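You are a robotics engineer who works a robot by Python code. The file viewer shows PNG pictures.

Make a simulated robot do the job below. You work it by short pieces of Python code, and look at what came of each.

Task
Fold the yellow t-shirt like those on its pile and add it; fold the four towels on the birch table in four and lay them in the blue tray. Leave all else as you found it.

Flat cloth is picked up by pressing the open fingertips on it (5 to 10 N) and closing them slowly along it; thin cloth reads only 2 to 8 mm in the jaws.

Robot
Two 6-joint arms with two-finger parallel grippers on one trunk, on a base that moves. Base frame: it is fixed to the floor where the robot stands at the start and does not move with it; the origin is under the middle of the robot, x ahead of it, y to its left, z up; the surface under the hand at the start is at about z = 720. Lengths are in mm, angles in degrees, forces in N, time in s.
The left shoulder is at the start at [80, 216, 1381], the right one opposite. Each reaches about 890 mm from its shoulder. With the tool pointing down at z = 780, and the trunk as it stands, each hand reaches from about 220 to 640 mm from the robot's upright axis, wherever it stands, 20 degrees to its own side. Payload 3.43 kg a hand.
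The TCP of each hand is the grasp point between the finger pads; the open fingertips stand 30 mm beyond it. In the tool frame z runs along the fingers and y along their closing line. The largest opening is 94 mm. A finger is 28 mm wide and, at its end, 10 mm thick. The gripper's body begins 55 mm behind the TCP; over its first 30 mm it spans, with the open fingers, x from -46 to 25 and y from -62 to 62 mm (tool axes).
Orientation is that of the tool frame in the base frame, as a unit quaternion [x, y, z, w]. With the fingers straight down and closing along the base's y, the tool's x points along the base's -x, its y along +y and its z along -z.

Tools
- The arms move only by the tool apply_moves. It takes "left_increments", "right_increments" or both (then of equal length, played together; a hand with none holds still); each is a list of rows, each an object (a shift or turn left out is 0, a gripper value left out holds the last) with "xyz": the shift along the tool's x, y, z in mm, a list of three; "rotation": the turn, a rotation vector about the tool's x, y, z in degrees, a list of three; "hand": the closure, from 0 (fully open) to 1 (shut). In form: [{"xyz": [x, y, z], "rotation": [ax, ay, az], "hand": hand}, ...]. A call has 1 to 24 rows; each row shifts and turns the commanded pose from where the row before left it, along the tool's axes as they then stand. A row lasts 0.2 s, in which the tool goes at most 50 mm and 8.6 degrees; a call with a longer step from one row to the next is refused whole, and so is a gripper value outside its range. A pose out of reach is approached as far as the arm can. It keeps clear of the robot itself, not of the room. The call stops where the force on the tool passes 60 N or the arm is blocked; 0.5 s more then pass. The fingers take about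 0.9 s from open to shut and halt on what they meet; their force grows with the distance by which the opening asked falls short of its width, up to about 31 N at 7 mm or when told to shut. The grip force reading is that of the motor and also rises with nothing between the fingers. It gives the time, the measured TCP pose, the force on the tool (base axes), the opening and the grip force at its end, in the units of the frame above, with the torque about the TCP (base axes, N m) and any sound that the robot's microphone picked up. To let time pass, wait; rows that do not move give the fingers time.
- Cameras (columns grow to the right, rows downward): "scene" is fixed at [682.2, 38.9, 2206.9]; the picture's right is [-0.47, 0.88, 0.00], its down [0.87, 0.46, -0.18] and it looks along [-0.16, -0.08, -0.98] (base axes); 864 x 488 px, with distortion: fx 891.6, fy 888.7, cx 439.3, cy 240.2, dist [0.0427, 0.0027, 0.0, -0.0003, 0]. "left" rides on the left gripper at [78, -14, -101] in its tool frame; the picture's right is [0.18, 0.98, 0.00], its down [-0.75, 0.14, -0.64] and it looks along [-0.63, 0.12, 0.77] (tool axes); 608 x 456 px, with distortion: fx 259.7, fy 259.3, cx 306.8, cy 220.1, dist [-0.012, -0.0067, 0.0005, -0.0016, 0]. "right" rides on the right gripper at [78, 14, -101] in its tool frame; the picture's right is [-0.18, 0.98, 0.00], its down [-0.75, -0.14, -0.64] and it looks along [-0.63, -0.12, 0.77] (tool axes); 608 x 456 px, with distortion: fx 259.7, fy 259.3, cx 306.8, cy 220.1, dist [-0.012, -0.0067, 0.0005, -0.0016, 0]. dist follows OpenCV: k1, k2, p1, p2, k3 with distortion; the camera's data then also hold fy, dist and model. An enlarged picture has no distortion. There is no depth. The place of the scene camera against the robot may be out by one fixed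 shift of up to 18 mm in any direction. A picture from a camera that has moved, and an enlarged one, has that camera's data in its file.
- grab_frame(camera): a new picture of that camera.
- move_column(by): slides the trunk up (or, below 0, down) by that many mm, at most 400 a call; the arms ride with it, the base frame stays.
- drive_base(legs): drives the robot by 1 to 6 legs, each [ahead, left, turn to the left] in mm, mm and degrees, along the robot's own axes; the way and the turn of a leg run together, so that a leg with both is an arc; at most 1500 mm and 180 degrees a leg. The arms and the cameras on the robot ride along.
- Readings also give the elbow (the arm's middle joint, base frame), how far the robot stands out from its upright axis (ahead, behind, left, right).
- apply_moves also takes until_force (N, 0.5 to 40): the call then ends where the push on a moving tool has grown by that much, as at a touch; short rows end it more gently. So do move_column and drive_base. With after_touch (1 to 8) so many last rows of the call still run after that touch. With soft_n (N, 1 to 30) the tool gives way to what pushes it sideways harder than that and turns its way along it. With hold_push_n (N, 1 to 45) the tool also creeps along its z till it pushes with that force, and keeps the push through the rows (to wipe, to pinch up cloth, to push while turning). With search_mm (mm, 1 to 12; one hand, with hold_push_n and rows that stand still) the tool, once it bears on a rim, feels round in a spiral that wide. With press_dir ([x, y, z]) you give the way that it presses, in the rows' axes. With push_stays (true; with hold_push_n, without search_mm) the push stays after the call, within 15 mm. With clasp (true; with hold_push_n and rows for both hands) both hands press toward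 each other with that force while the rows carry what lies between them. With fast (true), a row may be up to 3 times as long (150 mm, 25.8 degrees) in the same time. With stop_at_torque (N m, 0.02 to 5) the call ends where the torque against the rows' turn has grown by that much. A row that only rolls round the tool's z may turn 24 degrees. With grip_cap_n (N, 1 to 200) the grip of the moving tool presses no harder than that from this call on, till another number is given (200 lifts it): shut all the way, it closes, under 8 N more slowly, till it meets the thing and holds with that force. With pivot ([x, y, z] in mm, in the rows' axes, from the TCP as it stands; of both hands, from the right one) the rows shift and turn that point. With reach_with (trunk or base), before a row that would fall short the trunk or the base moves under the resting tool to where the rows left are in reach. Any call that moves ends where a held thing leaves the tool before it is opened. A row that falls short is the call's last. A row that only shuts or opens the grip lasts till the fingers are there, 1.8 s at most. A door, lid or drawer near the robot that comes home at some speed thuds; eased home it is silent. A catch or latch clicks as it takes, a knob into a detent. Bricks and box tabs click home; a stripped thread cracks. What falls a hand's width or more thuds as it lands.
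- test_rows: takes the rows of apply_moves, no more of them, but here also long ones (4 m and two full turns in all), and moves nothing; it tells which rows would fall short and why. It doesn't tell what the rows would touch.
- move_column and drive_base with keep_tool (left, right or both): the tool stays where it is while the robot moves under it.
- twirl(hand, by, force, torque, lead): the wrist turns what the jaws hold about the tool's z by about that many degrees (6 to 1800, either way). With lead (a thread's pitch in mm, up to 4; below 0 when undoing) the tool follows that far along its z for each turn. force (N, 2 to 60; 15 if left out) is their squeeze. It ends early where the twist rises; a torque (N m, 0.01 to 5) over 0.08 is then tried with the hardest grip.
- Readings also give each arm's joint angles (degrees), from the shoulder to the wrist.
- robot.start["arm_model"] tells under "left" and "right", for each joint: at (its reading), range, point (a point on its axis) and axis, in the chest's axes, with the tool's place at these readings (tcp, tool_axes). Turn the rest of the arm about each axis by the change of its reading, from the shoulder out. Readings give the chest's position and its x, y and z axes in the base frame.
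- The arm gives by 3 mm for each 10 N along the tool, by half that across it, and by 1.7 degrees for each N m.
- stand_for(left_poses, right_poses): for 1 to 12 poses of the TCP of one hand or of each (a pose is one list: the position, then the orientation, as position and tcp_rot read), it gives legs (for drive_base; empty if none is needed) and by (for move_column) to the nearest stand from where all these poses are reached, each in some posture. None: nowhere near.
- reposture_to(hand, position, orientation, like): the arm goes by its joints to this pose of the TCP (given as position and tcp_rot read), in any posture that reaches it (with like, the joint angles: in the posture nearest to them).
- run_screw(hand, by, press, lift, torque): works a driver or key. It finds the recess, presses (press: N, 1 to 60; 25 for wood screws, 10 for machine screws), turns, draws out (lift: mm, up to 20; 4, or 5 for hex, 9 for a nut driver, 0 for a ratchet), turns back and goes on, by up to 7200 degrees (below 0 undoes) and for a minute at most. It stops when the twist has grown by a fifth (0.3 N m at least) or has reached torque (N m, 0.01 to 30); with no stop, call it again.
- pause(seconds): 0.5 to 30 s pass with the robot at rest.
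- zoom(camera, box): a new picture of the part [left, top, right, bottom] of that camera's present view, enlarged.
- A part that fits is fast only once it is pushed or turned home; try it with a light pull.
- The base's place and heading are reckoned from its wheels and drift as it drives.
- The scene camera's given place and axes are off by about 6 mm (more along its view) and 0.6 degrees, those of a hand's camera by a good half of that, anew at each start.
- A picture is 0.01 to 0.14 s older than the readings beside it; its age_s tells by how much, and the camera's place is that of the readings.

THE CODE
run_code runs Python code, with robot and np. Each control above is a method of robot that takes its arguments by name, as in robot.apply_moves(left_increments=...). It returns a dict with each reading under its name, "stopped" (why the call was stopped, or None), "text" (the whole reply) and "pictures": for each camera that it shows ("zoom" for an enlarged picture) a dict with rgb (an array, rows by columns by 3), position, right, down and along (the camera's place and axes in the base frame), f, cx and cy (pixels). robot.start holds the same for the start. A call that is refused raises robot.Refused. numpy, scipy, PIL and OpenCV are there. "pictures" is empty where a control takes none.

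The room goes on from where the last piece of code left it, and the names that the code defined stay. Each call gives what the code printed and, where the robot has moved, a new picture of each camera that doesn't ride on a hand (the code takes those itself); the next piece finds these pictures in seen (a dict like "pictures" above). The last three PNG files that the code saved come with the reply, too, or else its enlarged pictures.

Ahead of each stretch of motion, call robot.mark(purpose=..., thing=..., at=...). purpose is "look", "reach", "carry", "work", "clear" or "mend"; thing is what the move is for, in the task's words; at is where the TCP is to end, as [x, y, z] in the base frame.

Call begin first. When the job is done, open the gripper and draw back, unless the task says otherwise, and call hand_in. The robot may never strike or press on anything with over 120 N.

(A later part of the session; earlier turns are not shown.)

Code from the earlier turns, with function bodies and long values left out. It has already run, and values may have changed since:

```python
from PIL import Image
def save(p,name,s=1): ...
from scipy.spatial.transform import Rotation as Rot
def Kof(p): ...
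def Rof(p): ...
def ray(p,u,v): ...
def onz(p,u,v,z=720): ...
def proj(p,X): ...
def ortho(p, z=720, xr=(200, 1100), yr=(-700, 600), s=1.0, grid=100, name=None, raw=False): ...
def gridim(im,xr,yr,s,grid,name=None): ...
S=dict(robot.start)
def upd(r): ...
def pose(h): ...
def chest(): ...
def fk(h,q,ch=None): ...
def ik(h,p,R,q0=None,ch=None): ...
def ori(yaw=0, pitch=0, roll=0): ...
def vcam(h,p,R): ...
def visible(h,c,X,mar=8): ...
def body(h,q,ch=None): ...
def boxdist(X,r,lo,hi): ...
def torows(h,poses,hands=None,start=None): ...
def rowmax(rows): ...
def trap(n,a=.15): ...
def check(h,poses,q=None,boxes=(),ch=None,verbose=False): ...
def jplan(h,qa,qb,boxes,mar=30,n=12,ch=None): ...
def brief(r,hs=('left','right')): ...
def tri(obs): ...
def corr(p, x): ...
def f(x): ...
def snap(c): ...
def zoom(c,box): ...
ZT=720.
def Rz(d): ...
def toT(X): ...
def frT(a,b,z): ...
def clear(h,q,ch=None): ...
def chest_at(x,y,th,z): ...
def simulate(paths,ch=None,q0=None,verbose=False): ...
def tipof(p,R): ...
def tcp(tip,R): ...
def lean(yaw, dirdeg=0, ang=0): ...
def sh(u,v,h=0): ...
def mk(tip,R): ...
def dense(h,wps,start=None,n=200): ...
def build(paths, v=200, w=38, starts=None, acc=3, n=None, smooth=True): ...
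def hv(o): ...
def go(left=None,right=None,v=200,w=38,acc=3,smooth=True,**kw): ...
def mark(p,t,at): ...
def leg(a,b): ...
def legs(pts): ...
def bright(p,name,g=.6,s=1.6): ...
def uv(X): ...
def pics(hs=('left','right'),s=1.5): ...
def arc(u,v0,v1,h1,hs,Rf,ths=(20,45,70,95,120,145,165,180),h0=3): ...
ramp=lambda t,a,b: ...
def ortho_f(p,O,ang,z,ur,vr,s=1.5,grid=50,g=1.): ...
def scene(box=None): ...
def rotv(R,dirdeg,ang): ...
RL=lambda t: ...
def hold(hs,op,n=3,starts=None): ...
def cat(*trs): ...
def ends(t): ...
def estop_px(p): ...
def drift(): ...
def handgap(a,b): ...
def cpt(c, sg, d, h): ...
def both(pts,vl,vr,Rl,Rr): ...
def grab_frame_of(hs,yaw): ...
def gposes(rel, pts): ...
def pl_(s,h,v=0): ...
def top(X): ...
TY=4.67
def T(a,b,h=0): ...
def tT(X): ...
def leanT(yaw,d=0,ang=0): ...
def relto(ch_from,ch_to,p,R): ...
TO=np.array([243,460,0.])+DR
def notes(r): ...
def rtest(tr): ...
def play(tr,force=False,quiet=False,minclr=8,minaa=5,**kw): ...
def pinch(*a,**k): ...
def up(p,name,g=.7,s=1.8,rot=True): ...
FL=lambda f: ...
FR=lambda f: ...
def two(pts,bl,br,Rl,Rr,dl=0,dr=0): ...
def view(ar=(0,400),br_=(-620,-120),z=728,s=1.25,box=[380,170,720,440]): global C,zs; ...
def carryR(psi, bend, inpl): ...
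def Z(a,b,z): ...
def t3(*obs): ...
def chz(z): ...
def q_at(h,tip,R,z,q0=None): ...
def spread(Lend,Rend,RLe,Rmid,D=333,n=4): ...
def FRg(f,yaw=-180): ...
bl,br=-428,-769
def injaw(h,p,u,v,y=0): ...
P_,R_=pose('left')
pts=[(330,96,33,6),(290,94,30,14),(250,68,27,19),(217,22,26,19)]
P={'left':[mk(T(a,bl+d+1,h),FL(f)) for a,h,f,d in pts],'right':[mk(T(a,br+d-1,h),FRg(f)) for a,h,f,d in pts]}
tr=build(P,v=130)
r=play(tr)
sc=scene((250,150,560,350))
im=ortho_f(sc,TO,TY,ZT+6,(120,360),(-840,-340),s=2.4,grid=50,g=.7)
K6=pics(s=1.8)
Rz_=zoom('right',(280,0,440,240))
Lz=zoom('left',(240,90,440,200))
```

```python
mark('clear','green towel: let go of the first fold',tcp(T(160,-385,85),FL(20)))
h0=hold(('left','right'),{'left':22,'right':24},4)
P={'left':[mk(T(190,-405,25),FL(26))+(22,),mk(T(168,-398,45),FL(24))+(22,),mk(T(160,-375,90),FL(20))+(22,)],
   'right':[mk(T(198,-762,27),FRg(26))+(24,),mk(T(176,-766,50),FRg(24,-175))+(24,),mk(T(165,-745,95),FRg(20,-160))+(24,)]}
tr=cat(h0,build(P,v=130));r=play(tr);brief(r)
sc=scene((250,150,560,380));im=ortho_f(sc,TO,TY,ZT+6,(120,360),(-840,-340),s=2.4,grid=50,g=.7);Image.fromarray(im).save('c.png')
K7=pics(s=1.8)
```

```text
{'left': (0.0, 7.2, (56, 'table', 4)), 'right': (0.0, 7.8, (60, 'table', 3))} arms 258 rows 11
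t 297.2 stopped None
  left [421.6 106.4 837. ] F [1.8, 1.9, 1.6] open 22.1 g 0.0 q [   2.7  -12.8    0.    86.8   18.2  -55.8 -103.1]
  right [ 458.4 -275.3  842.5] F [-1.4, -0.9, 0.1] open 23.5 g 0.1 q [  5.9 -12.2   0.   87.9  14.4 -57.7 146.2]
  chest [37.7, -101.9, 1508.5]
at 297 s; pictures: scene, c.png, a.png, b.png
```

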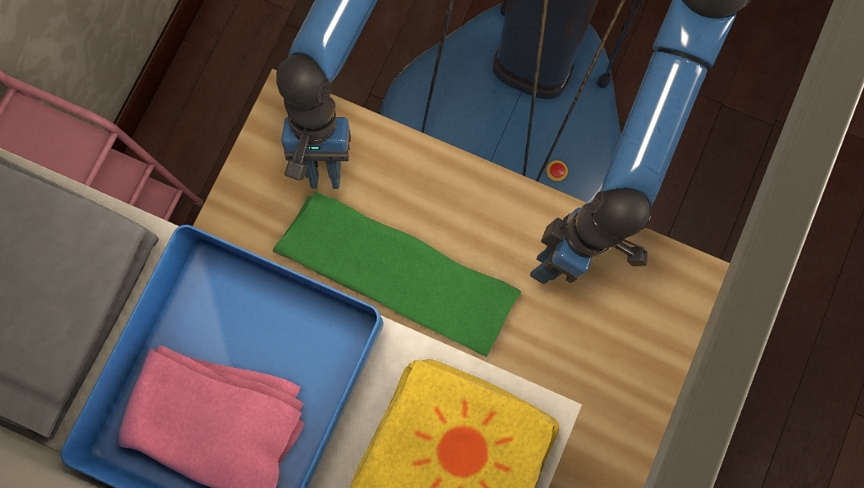

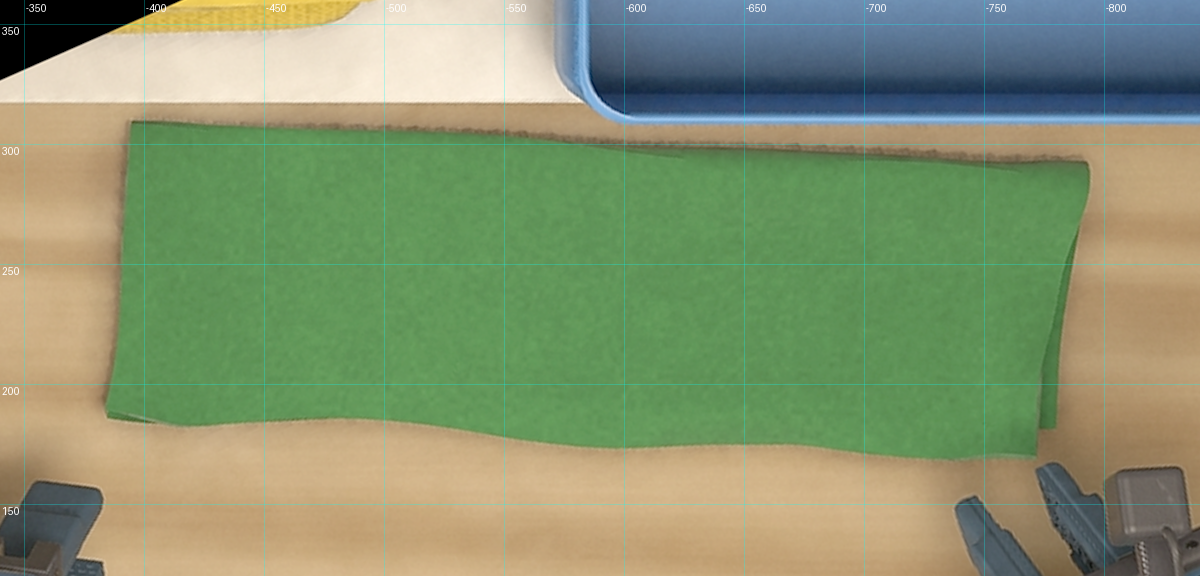

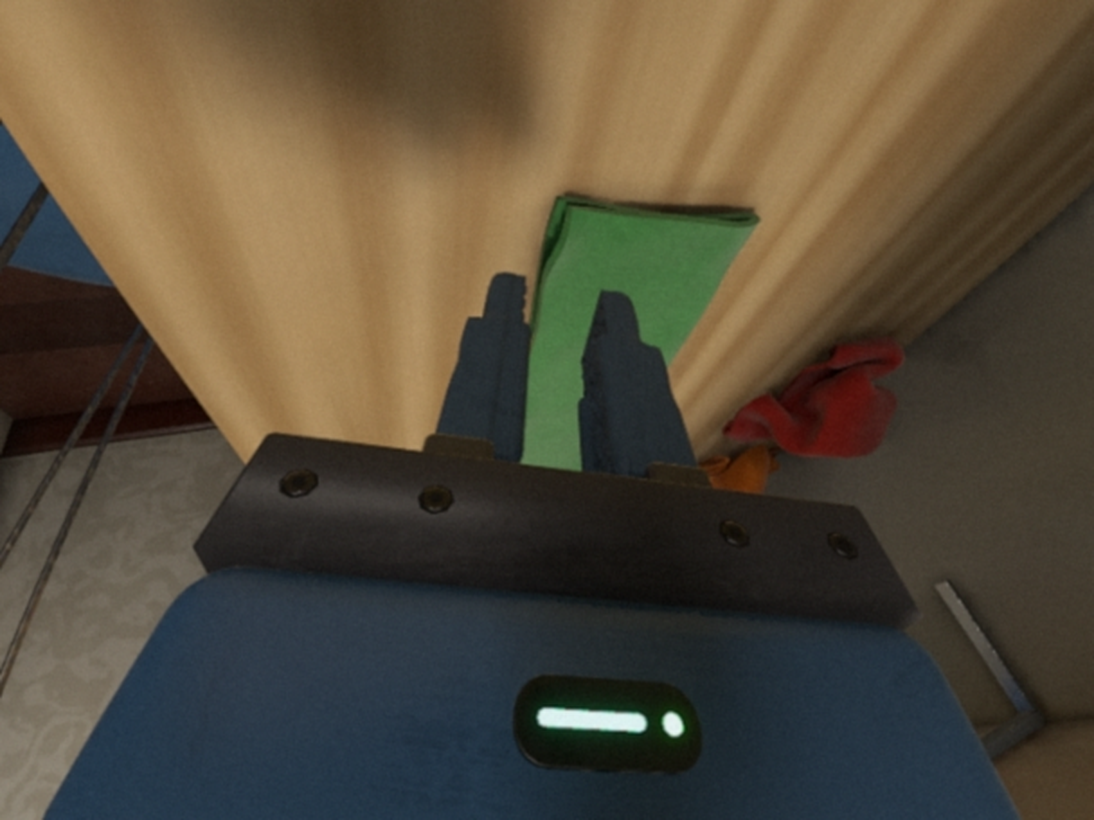

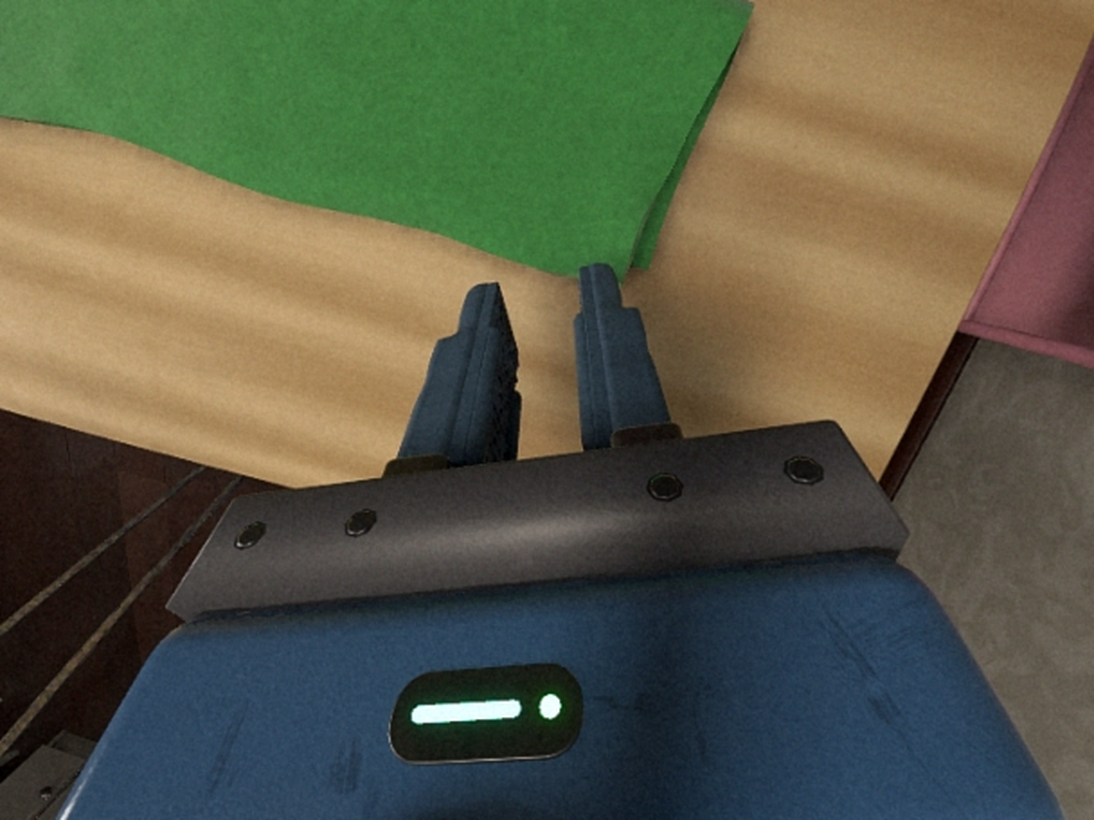

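```python
R2=leanT(-3,0,0)
for z in(1420,1400,1380,1360,1340):
    print(z,'2nd',q_at('right',T(247,-408,0),R2,z,[-40,20,0,60,0,-90,40]))
    print('   L',q_at('left',T(280,-620,0),leanT(-90,-90,12),z,[-30,20,0,60,0,-90,-60]),'R',q_at('right',T(280,-760,0),leanT(90,90,8),z,[0,20,0,60,0,-90,-90]))
```

```text
1420 2nd (array([-40.,  43.,   0.,  12.,  -0., -51.,  43.]), np.float64(26.6), 'table', 86)
   L (array([-28.,  41.,   0.,  12.,  14., -47., -70.]), np.float64(8.8), 'table', 73) R (array([  4.,  21.,   0.,  49.,   8., -71., -97.]), np.float64(0.0), 'table', 73)
1400 2nd (array([-40.,  44.,   0.,  12.,  -0., -54.,  43.]), np.float64(16.1), 'table', 82)
   L (array([-28.,  38.,   0.,  23.,  13., -56., -68.]), np.float64(0.0), 'table', 70) R (array([  4.,  19.,   0.,  56.,   8., -76., -96.]), np.float64(0.0), 'table', 73)
1380 2nd (array([-40.,  46.,   0.,  12.,  -0., -57.,  43.]), np.float64(6.2), 'table', 79)
   L (array([-28.,  33.,   0.,  37.,  12., -64., -66.]), np.float64(0.0), 'table', 70) R (array([  4.,  18.,   0.,  62.,   8., -80., -96.]), np.float64(0.0), 'table', 73)
1360 2nd (array([-40.,  42.,   0.,  25.,  -0., -67.,  43.]), np.float64(0.0), 'table', 77)
   L (array([-28.,  30.,   0.,  46.,  11., -70., -65.]), np.float64(0.0), 'table', 70) R (array([  4.,  17.,   0.,  67.,   8., -84., -95.]), np.float64(0.0), 'table', 73)
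1340 2nd (array([-40.,  37.,   0.,  37.,  -0., -75.,  43.]), np.float64(0.0), 'table', 77)
   L (array([-28.,  28.,   0.,  52.,  11., -75., -64.]), np.float64(0.0), 'table', 70) R (array([  4.,  16.,   0.,  72.,   8., -88., -95.]), np.float64(0.0), 'table', 73)
at 297 s; pictures: none, as the robot has not moved
```

```python
R2=leanT(-7,0,0)
P={'right':[mk(T(200,-755,125),leanT(-85,20,10))+(46,),mk(T(233,-767,132),R2)+(46,)],
   'left':[mk(T(190,-320,135),FL(14))+(40,),mk(T(225,-270,165),FL(8))+(40,)]}
mark('reach','green towel: right end for the second fold',tcp(T(233,-767,4),R2))
r=go(**P,v=200,w=42)
r=upd(robot.move_column(by=-84));brief(r)
K8=snap('right');im=ortho_f(K8,TO,TY,ZT+7,(150,330),(-860,-680),s=5,grid=25,g=.7);Image.fromarray(im).save('a.png');up(K8,'b.png')
print(tT(tipof(*pose('right'))))
```

```text
{'left': (0.0, 2.2, (90, 'shelf', 20)), 'right': (0.0, 8.4, (59, 'shelf', 20))} arms 284 rows 21
t 303.3 stopped None
  left [484.8 215.7 830.1] F [-0.7, -0.1, 0.2] open 40.0 g 0.1 q [  17.5    4.2    0.    85.6   15.4  -86.5 -108.6]
  right [ 537.1 -285.7  798.2] F [0.1, 0.5, 0.4] open 45.6 g 0.0 q [  1.1   8.6   0.   75.7   0.2 -84.2   5.8]
  chest [37.8, -102.0, 1424.4]
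[ 232.9 -767.1   48.2]
at 303 s; pictures: scene, a.png, b.png
```

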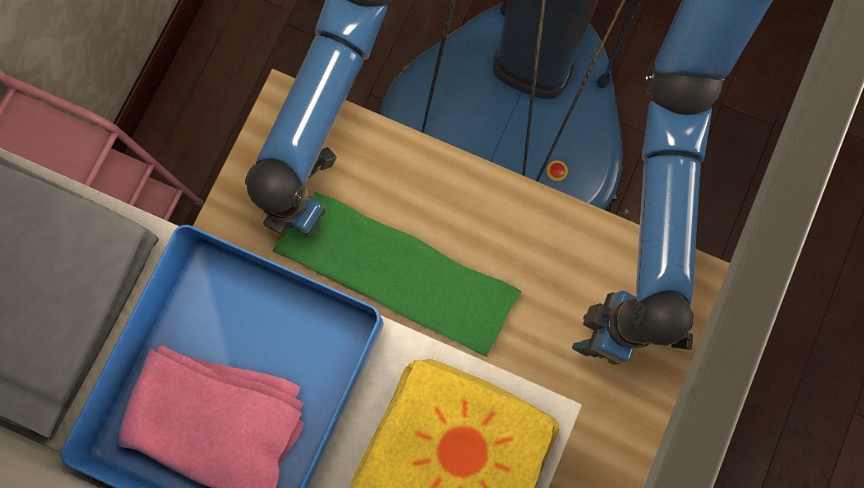

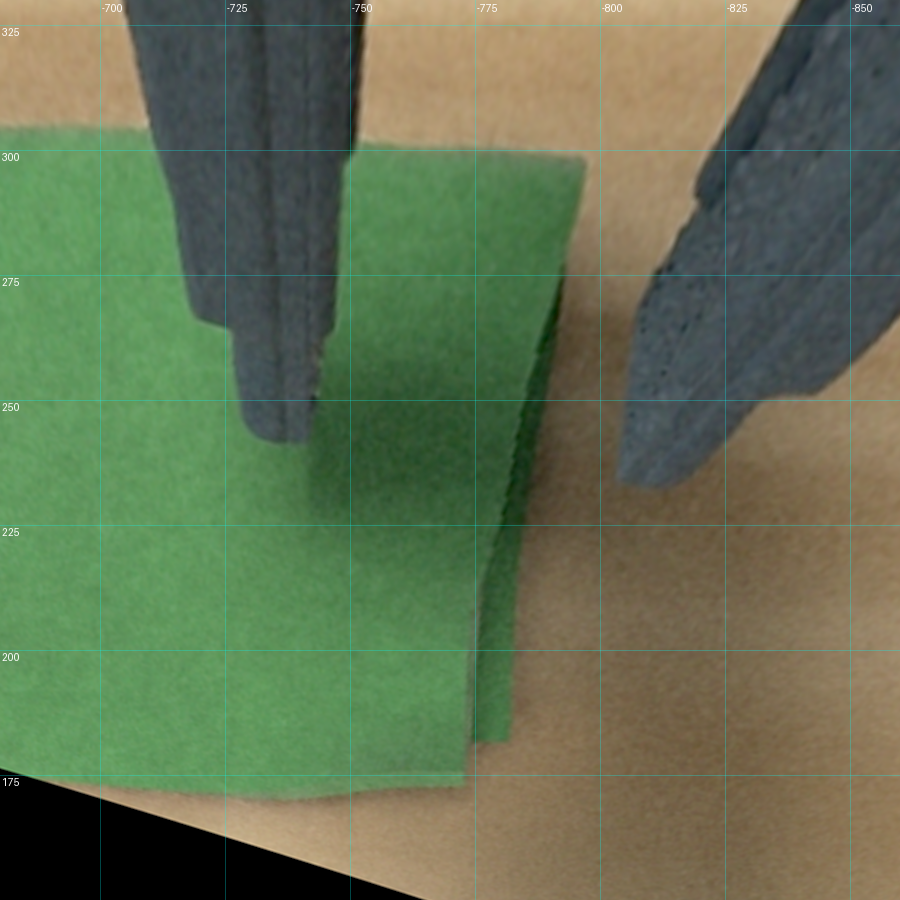

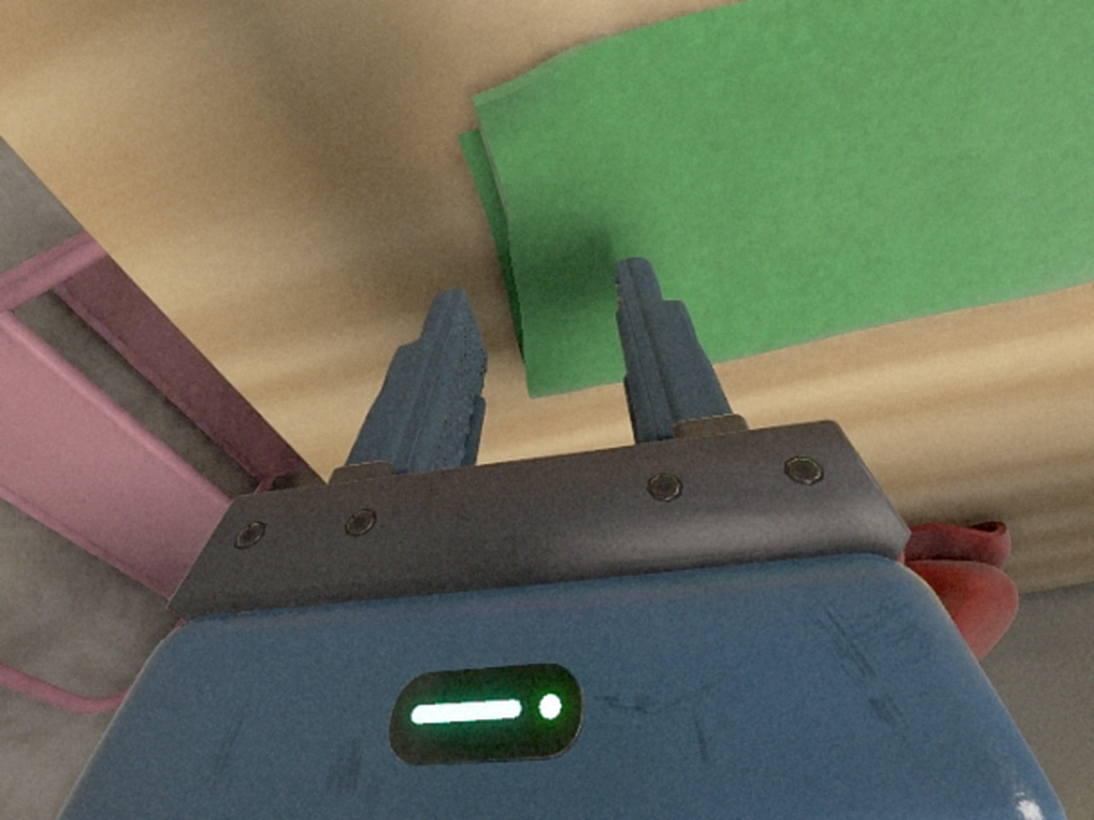

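```python
R2=leanT(-7,83,3)
r=go(right=[mk(T(237,-770,13),R2)],v=100)
r=pinch({'right':T(np.sin(np.radians(7)),np.cos(np.radians(7)),0)-T(0,0,0)},force=7);brief(r,('right',))
K9=snap('right');up(K9,'a.png');Rz_=zoom('right',(220,40,400,220));up(Rz_,'b.png',g=.6)
print(tT(tipof(*pose('right'))))
```

```text
{'right': (0.0, 3.5, (87, 'table', 3))} arms 321 rows 4
t 307.0 stopped None
  right [ 542.9 -269.5  756.3] F [-0.4, -2.8, 5.6] open 4.5 g 31.4 q [  0.1  12.    0.   63.2   2.8 -74.8   6.1]
  chest [37.2, -102.0, 1424.5]
[ 240.2 -750.1    6.3]
at 307 s; pictures: scene, a.png, b.png
```

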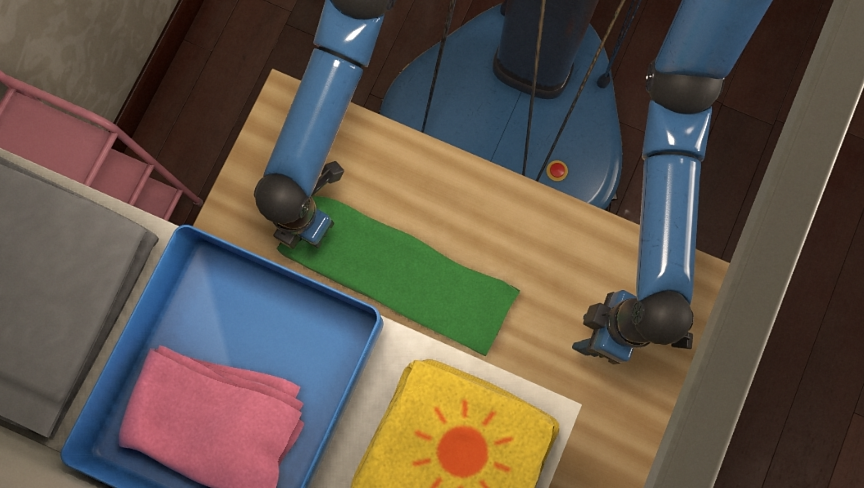

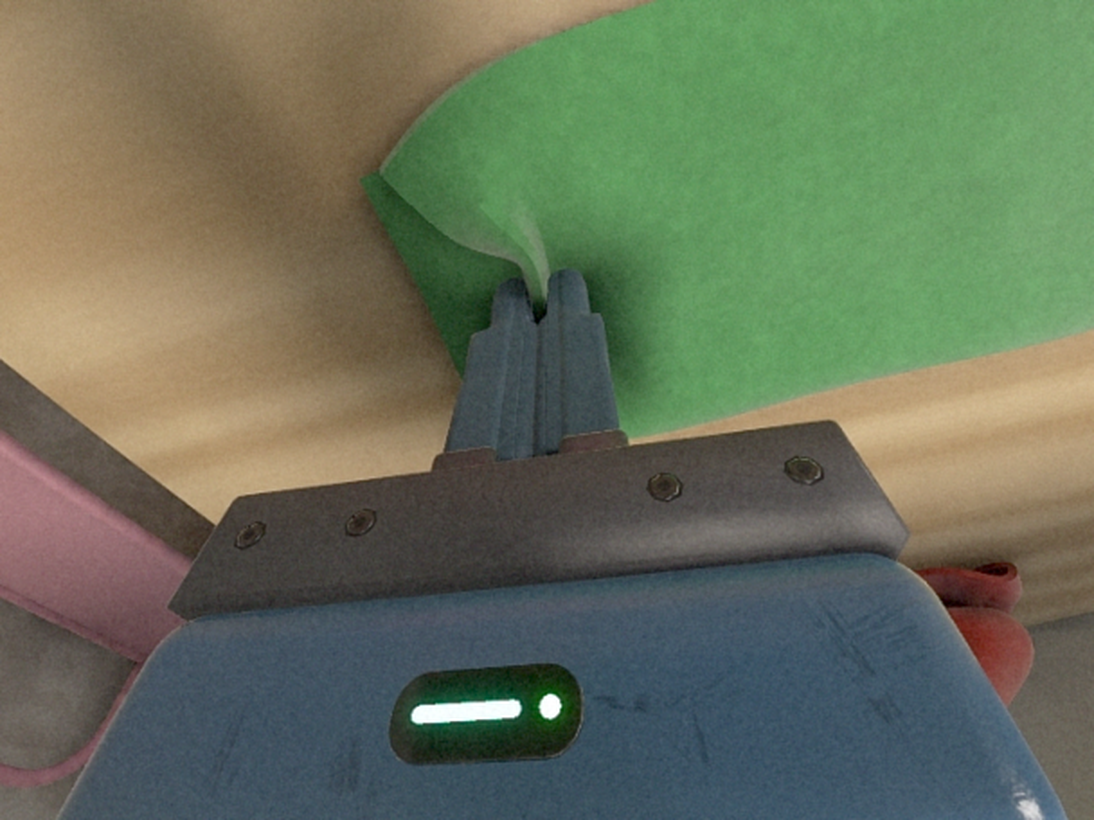

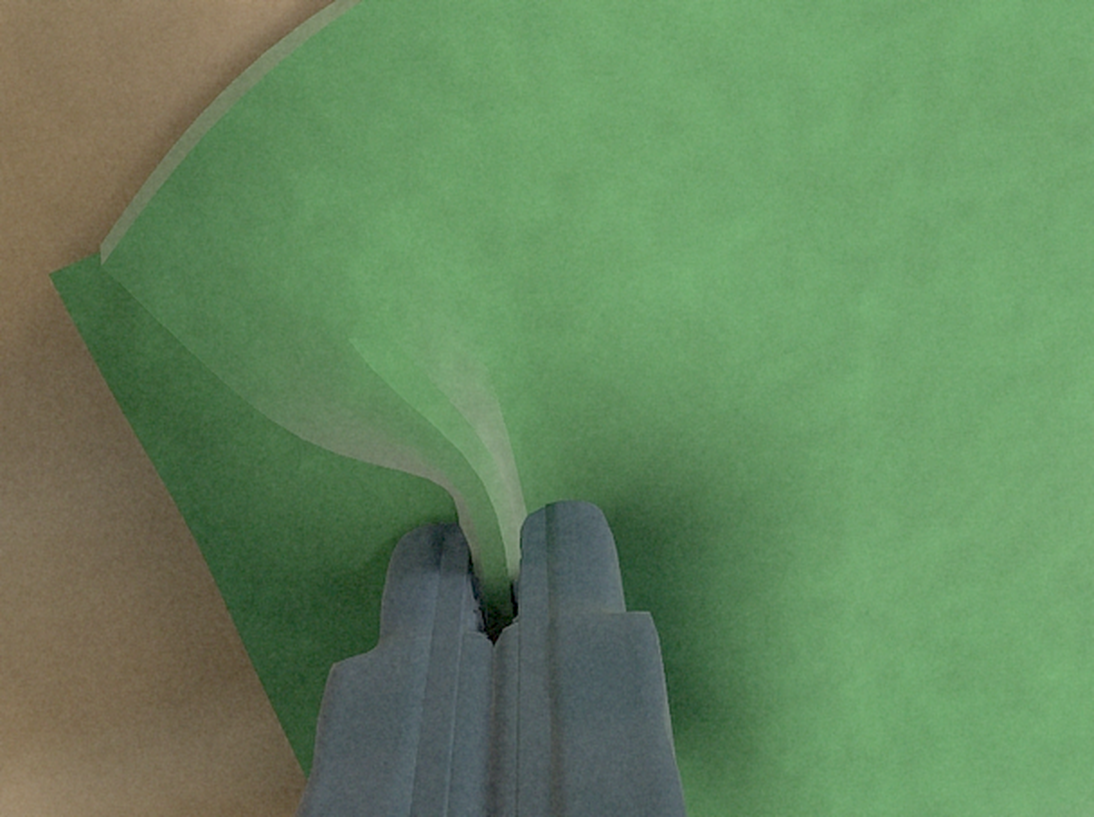

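```python
mark('mend','green towel: grip both layers of the end',tcp(T(238,-770,4),R2))
u_=T(np.sin(np.radians(7)),np.cos(np.radians(7)),0)-T(0,0,0)
t0=tipof(*pose('right'))
R3=leanT(-7,83,9)
rows=[mk(t0-u_*21.5*k/5+[0,0,min(k,2)*1.5],R2)+(4.5+43.5*k/5,) for k in range(1,6)]
t1=t0-u_*21.5+[0,0,3]
rows+=[mk(t1,R2)+(48,),mk(t1+[0,0,-1],leanT(-7,83,6))+(48,),mk(t1+[0,0,-2.5],R3)+(48,)]
r=play({'right':rows},force=True);brief(r,('right',))
Rz_=zoom('right',(220,40,400,220));up(Rz_,'b.png',g=.6)
print(tT(tipof(*pose('right'))))
```

```text
{'right': (0.0, 3.1, (73, 'table', 7))} arms 321 rows 8
t 308.9 stopped None
  right [ 541.2 -293.6  755. ] F [0.2, 1.6, 3.7] open 47.9 g 0.0 q [  6.6  11.6   0.   63.1   9.2 -74.8  -2.5]
  chest [37.7, -102.2, 1424.6]
[ 236.9 -770.8    5.4]
at 309 s; pictures: scene, b.png
```

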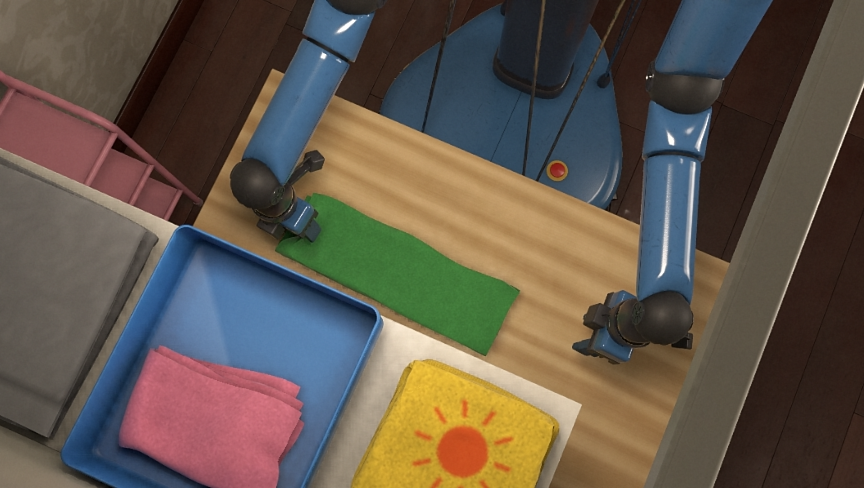

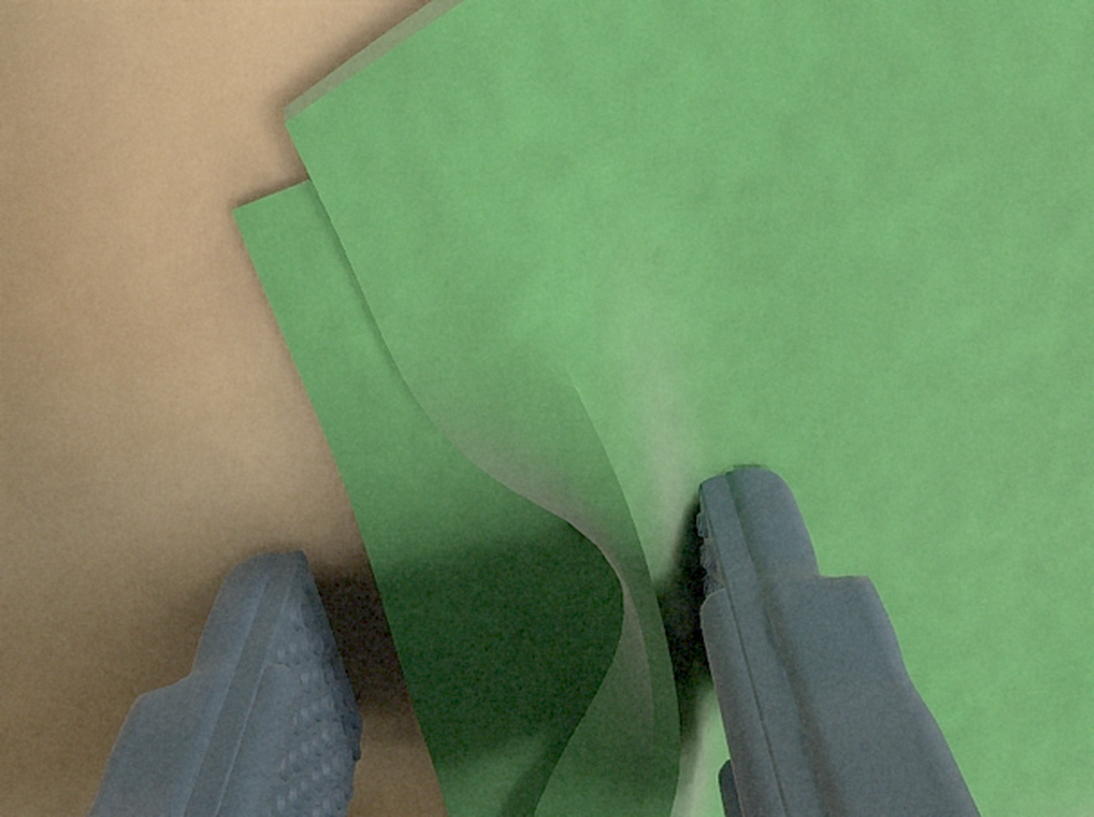

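```python
def pinch2(spec,force=8,steps=7,pre=4,drop=2,Rn=None,frac=1,**kw):
    args={}
    for h,d in spec.items():
        p,R=pose(h);o=S[h+'_opening'];R1=R if Rn is None else Rn[h]
        rv=np.degrees(Rot.from_matrix(R.T@R1).as_rotvec());p1=tcp(tipof(p,R),R1)
        rows=[{'xyz':[float(a) for a in R.T@(p1-p)],'rotation':[float(a) for a in rv]}]+[{'xyz':[0,0,0]} for _ in range(pre-1)]
        st=R1.T@(np.array(d,float)/np.linalg.norm(d)*(o-8)/2*frac-[0,0,drop])/steps
        rows+=[{'xyz':[float(a) for a in st],'hand':hv(o*(1-(i+1)/steps))} for i in range(steps)]+[{'xyz':[0,0,0],'hand':1.}]*2
        args[h+'_increments']=rows
    r=upd(robot.apply_moves(hold_push_n=force,**args,**kw));notes(r);return r
r=pinch2({'right':u_},force=9,Rn={'right':leanT(-7,83,7.5)});brief(r,('right',))
Rz_=zoom('right',(220,40,400,220));up(Rz_,'b.png',g=.6)
print(tT(tipof(*pose('right'))))
```

```text
t 311.8 stopped None
  right [ 543.1 -273.5  754.4] F [0.6, -4.1, 8.5] open 8.4 g 26.9 q [  3.1  11.8   0.   62.8   7.8 -74.    2. ]
  chest [37.3, -102.1, 1424.5]
[ 240.5 -751.7    4.7]
at 312 s; pictures: scene, b.png
```

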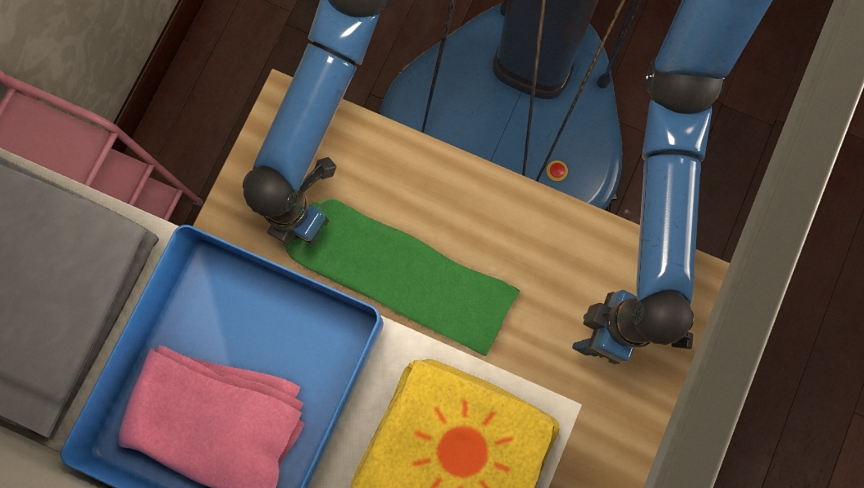

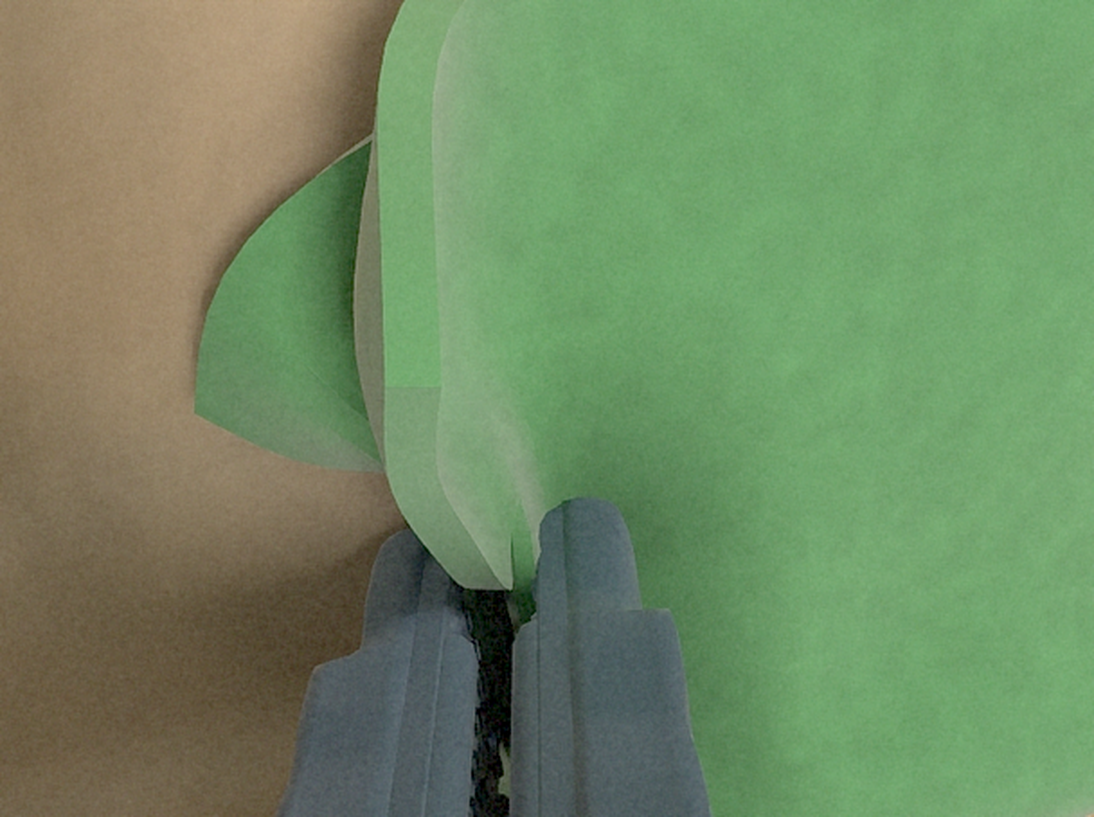

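```python
pts=[(241,-735,50,-7,6),(243,-680,108,-5,4),(246,-590,132,-3,5),(250,-500,102,-1,9),(252,-440,48,0,12)]
P=[mk(T(a,b,h),leanT(y,90,f)) for a,b,h,y,f in pts]
mark('work','green towel: second fold',tcp(T(252,-422,28),leanT(0,90,12)))
r=go(right=P,v=140);brief(r,('right',))
sc=scene((330,170,560,380));up(sc,'c.png',s=1.5,g=.7)
K10=pics(s=1.8)
```

```text
{'right': (0.0, 8.0, (44, 'shelf', 10))} arms 96 rows 17
t 315.6 stopped None
  right [528.4  36.2 794.7] F [0.5, -0.5, 0.7] open 8.1 g 26.2 q [-32.8  29.4   0.   42.9  11.5 -66.5  28.8]
  chest [37.9, -101.9, 1424.5]
at 316 s; pictures: scene, c.png, a.png, b.png
```

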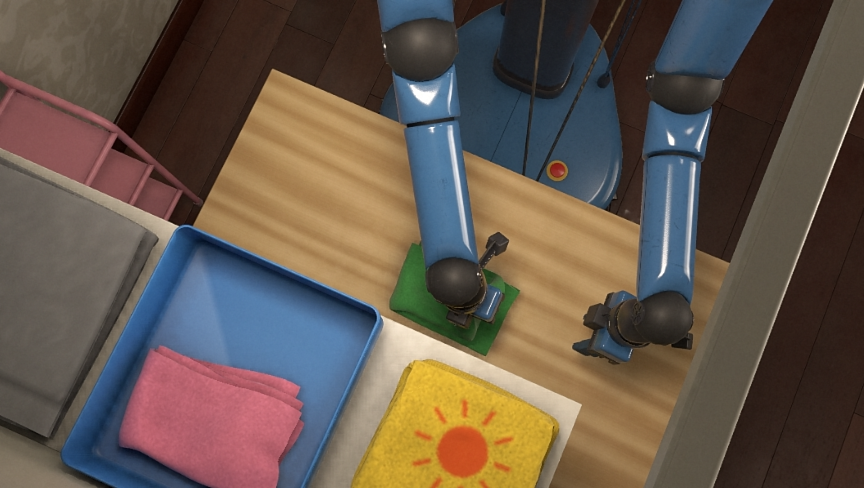

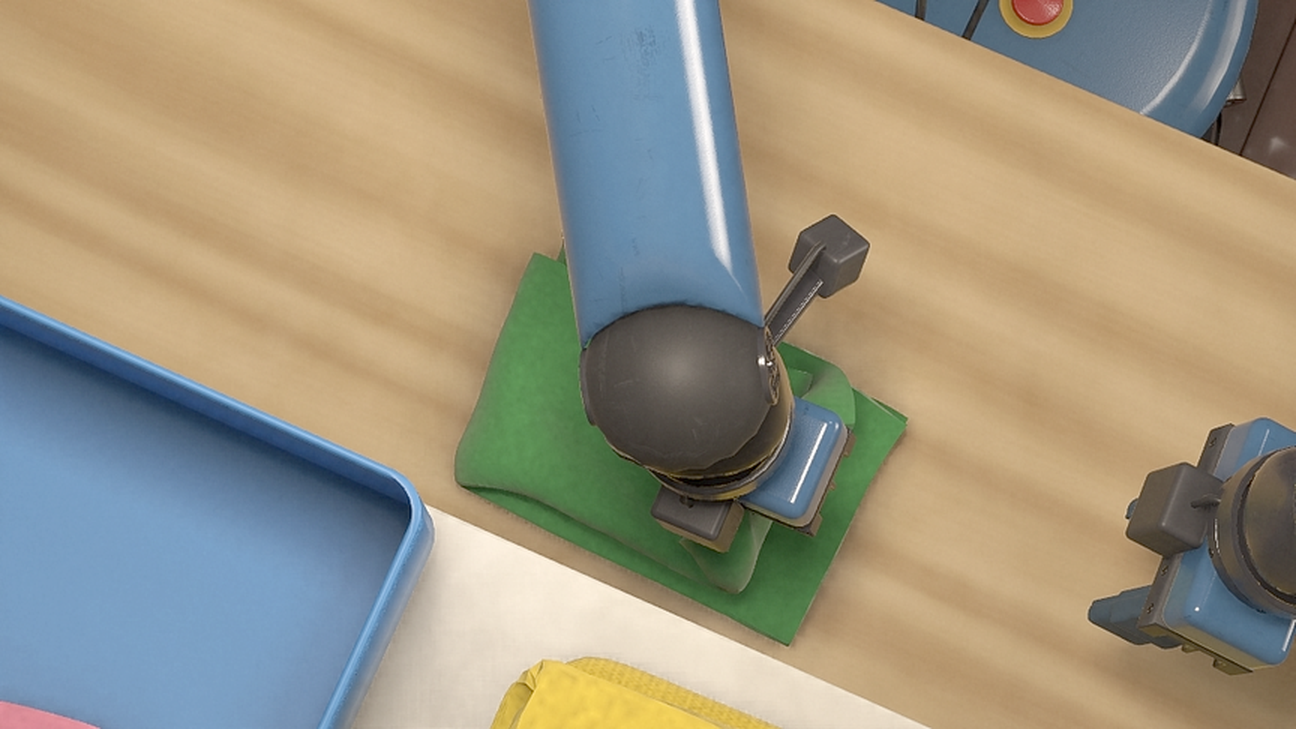

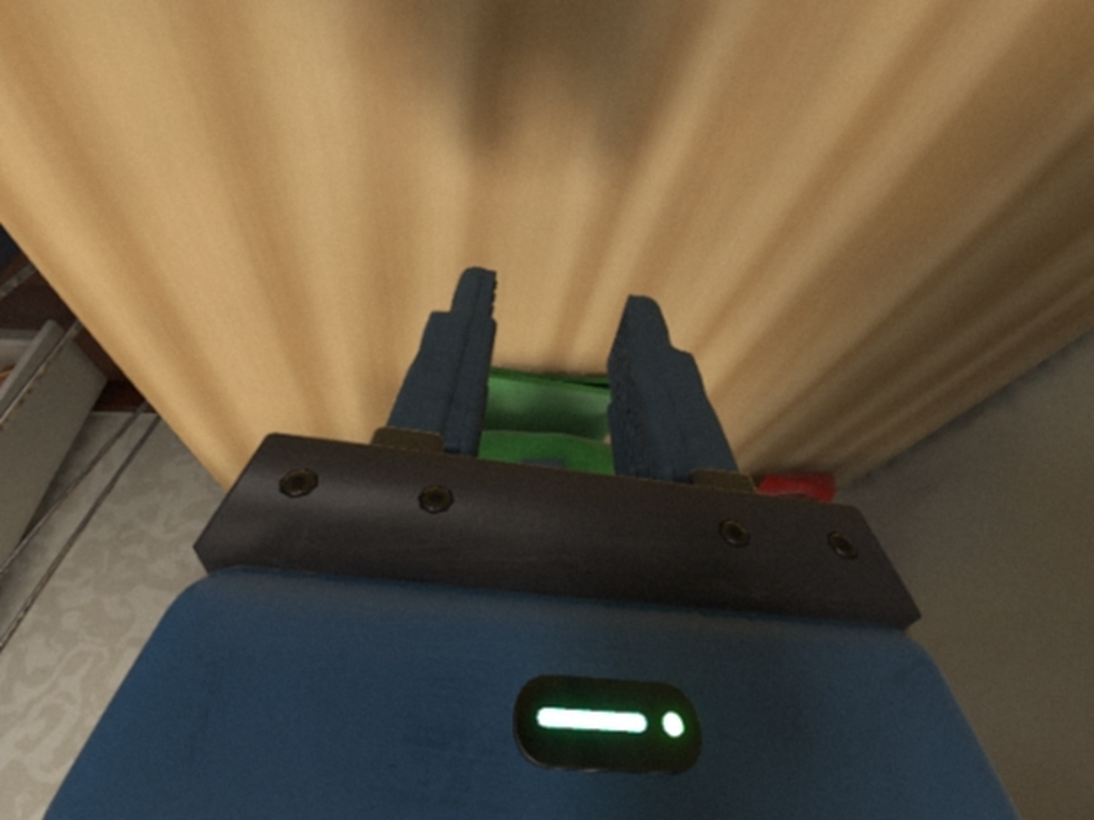

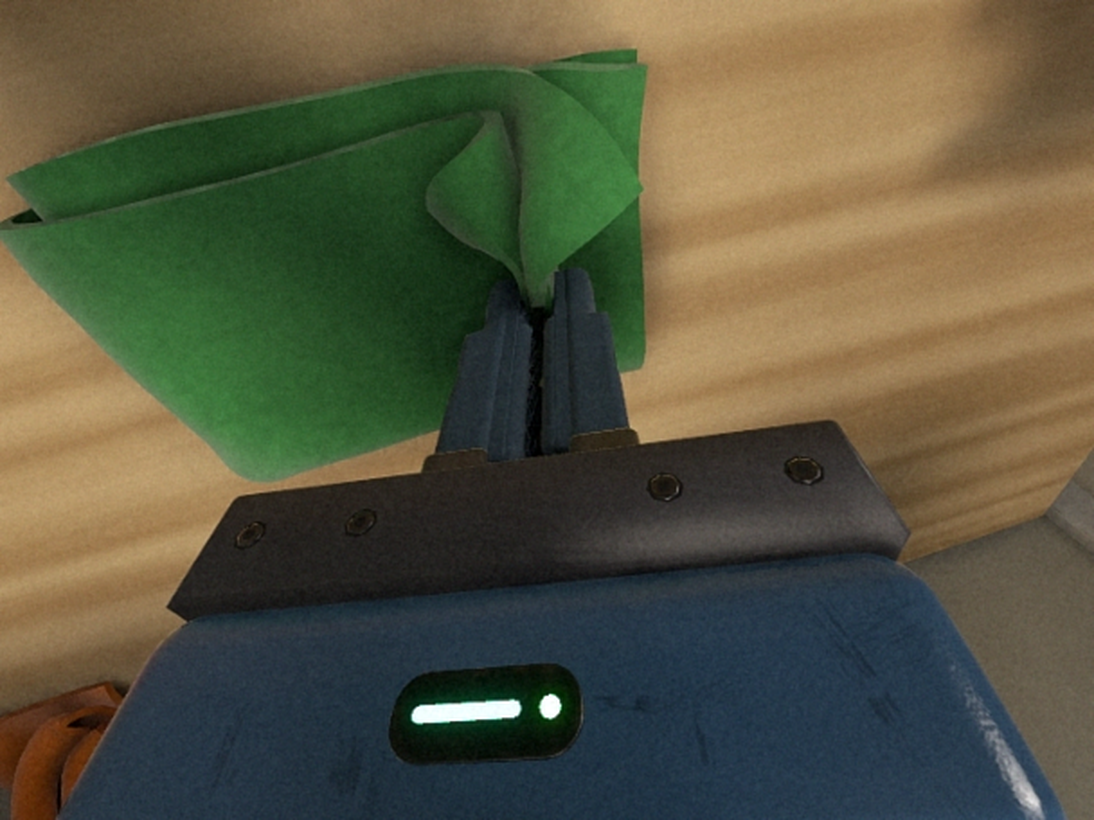

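```python
print([tT(onz(sc,u/1.5,v/1.5,ZT+h)).round(0) for u,v,h in[(533,253,15),(456,478,15),(490,370,15),(908,418,5),(790,645,5),(740,594,45),(600,545,20),(600,555,5)]])
p=K10['right'];print([tT(onz(p,u/1.8,v/1.8,ZT+h)).round(0) for u,v,h in[(0,232,18),(8,178,14),(245,478,18),(637,50,3),(647,65,8),(643,368,7),(300,100,14),(300,165,20)]])
im=ortho_f(sc,TO,TY,ZT+10,(160,330),(-620,-360),s=4,grid=25,g=.7);Image.fromarray(im).save('c.png')
Rz_=zoom('right',(210,20,380,190));up(Rz_,'b.png',g=.6)
```

```text
[array([ 186., -584.,   15.]), array([ 301., -573.,   15.]), array([ 247., -580.,   15.]), array([ 185., -387.,    5.]), array([ 308., -396.,    5.]), array([ 299., -428.,   45.]), array([ 303., -497.,   20.]), array([ 306., -496.,    5.])]
[array([ 191., -585.,   18.]), array([ 179., -575.,   14.]), array([ 303., -579.,   18.]), array([ 190., -388.,    3.]), array([ 194., -386.,    8.]), array([ 314., -396.,    7.]), array([ 181., -491.,   14.]), array([ 195., -497.,   20.])]
at 316 s; pictures: c.png, b.png
```

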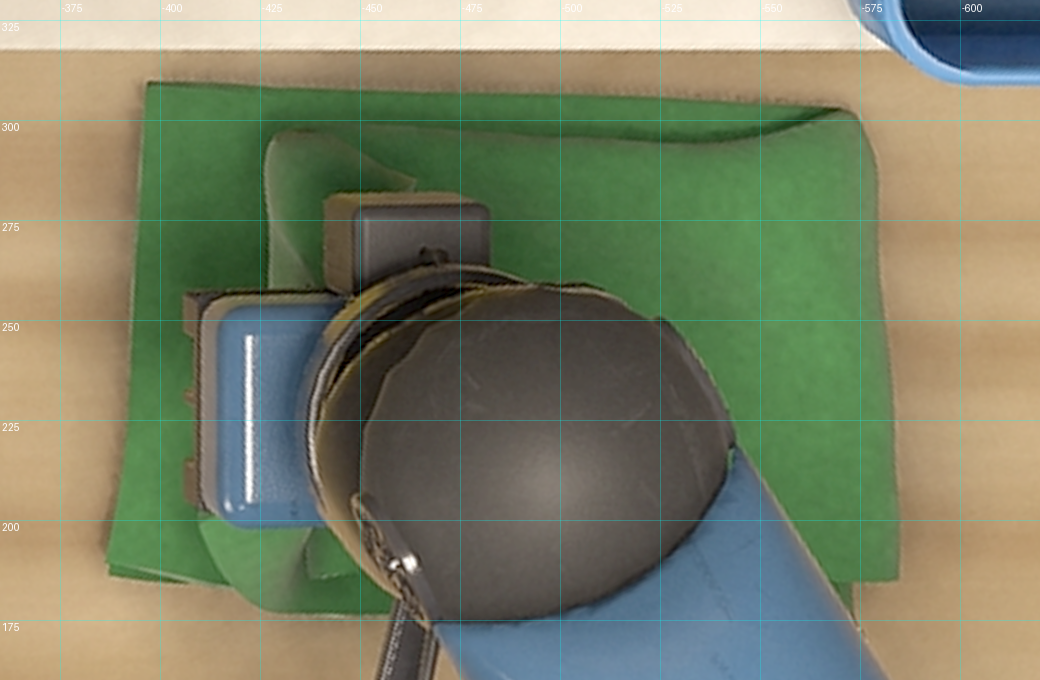

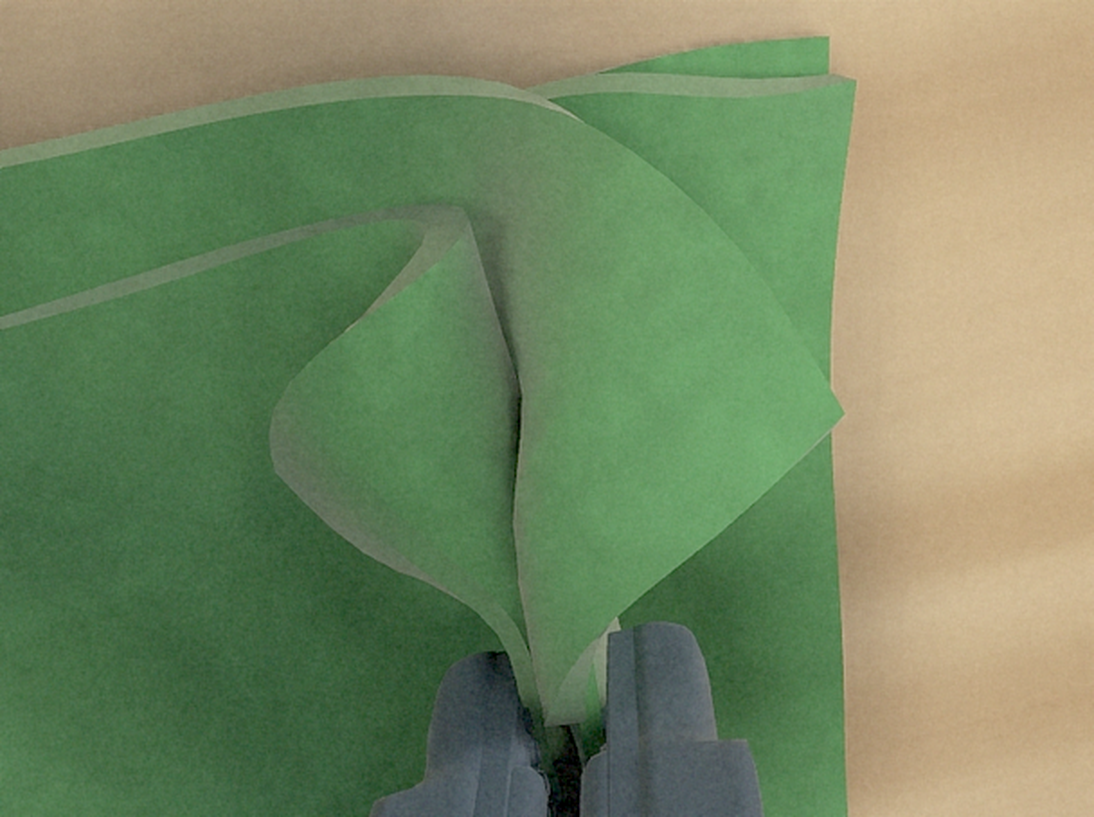

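```python
Re=leanT(-5,90,12)
tr1=build({'right':[mk(T(255,-437,27),Re)]},v=80)
h0=hold(('right',),26,4,starts=ends(tr1))
tr2=build({'right':[mk(T(254,-410,25),leanT(-3,90,14))+(26,),mk(T(252,-380,28),leanT(0,90,18))+(26,),mk(T(250,-385,75),leanT(10,90,16))+(26,)]},v=110,starts=ends(tr1))
full=cat(tr1,h0,tr2);rep,aa,_=simulate(full);print(rep,aa,rtest(full))
```

```text
{'right': {'err': np.float64(5.1), 'dq': np.float64(15.0), 'clr': (61, 'shelf', 14)}} 33 right hand would fall short: row 11 (row 11: the arm is stretched; short by 17.0 mm and 2.0 degrees; another posture of the arm reaches the last pose; with reach_with the robot looks for a place from which the rows are in reach)
at 316 s; pictures: scene
```

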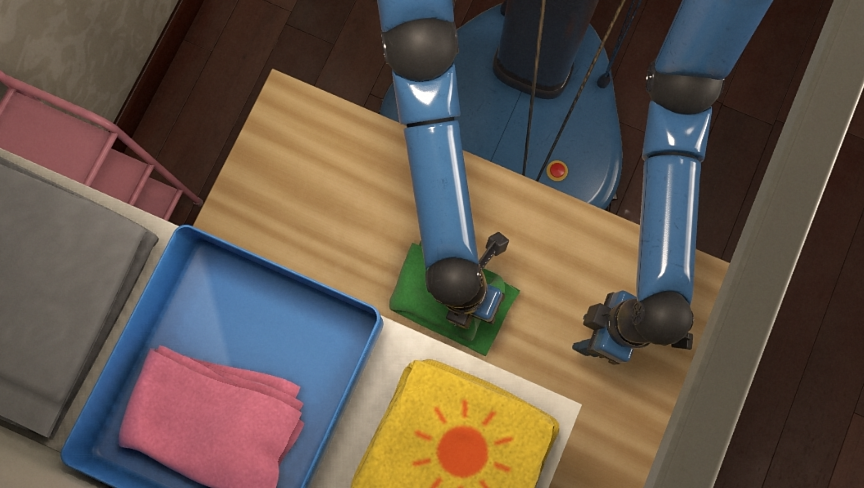

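```python
Re=leanT(-5,75,13)
tr1=build({'right':[mk(T(255,-437,27),Re)]},v=80)
h0=hold(('right',),26,4,starts=ends(tr1))
tr2=build({'right':[mk(T(254,-410,25),leanT(-3,66,17))+(26,),mk(T(252,-384,29),leanT(0,62,21))+(26,),mk(T(244,-395,80),leanT(8,60,19))+(26,)]},v=110,starts=ends(tr1))
r=play(cat(tr1,h0,tr2));brief(r,('right',))
sc=scene((360,200,560,380));im=ortho_f(sc,TO,TY,ZT+10,(160,330),(-620,-360),s=4,grid=25,g=.7);Image.fromarray(im).save('c.png')
K11=snap('right');up(K11,'b.png')
```

```text
{'right': (0.0, 8.8, (77, 'table', 10))} arms 42 rows 15
t 319.2 stopped None
  right [513.3  77.5 828.9] F [0.1, 0.1, -1.4] open 26.3 g 0.0 q [-38.7  21.9   0.   60.4   7.4 -64.5  28. ]
  chest [37.9, -101.9, 1424.5]
at 319 s; pictures: scene, c.png, b.png
```

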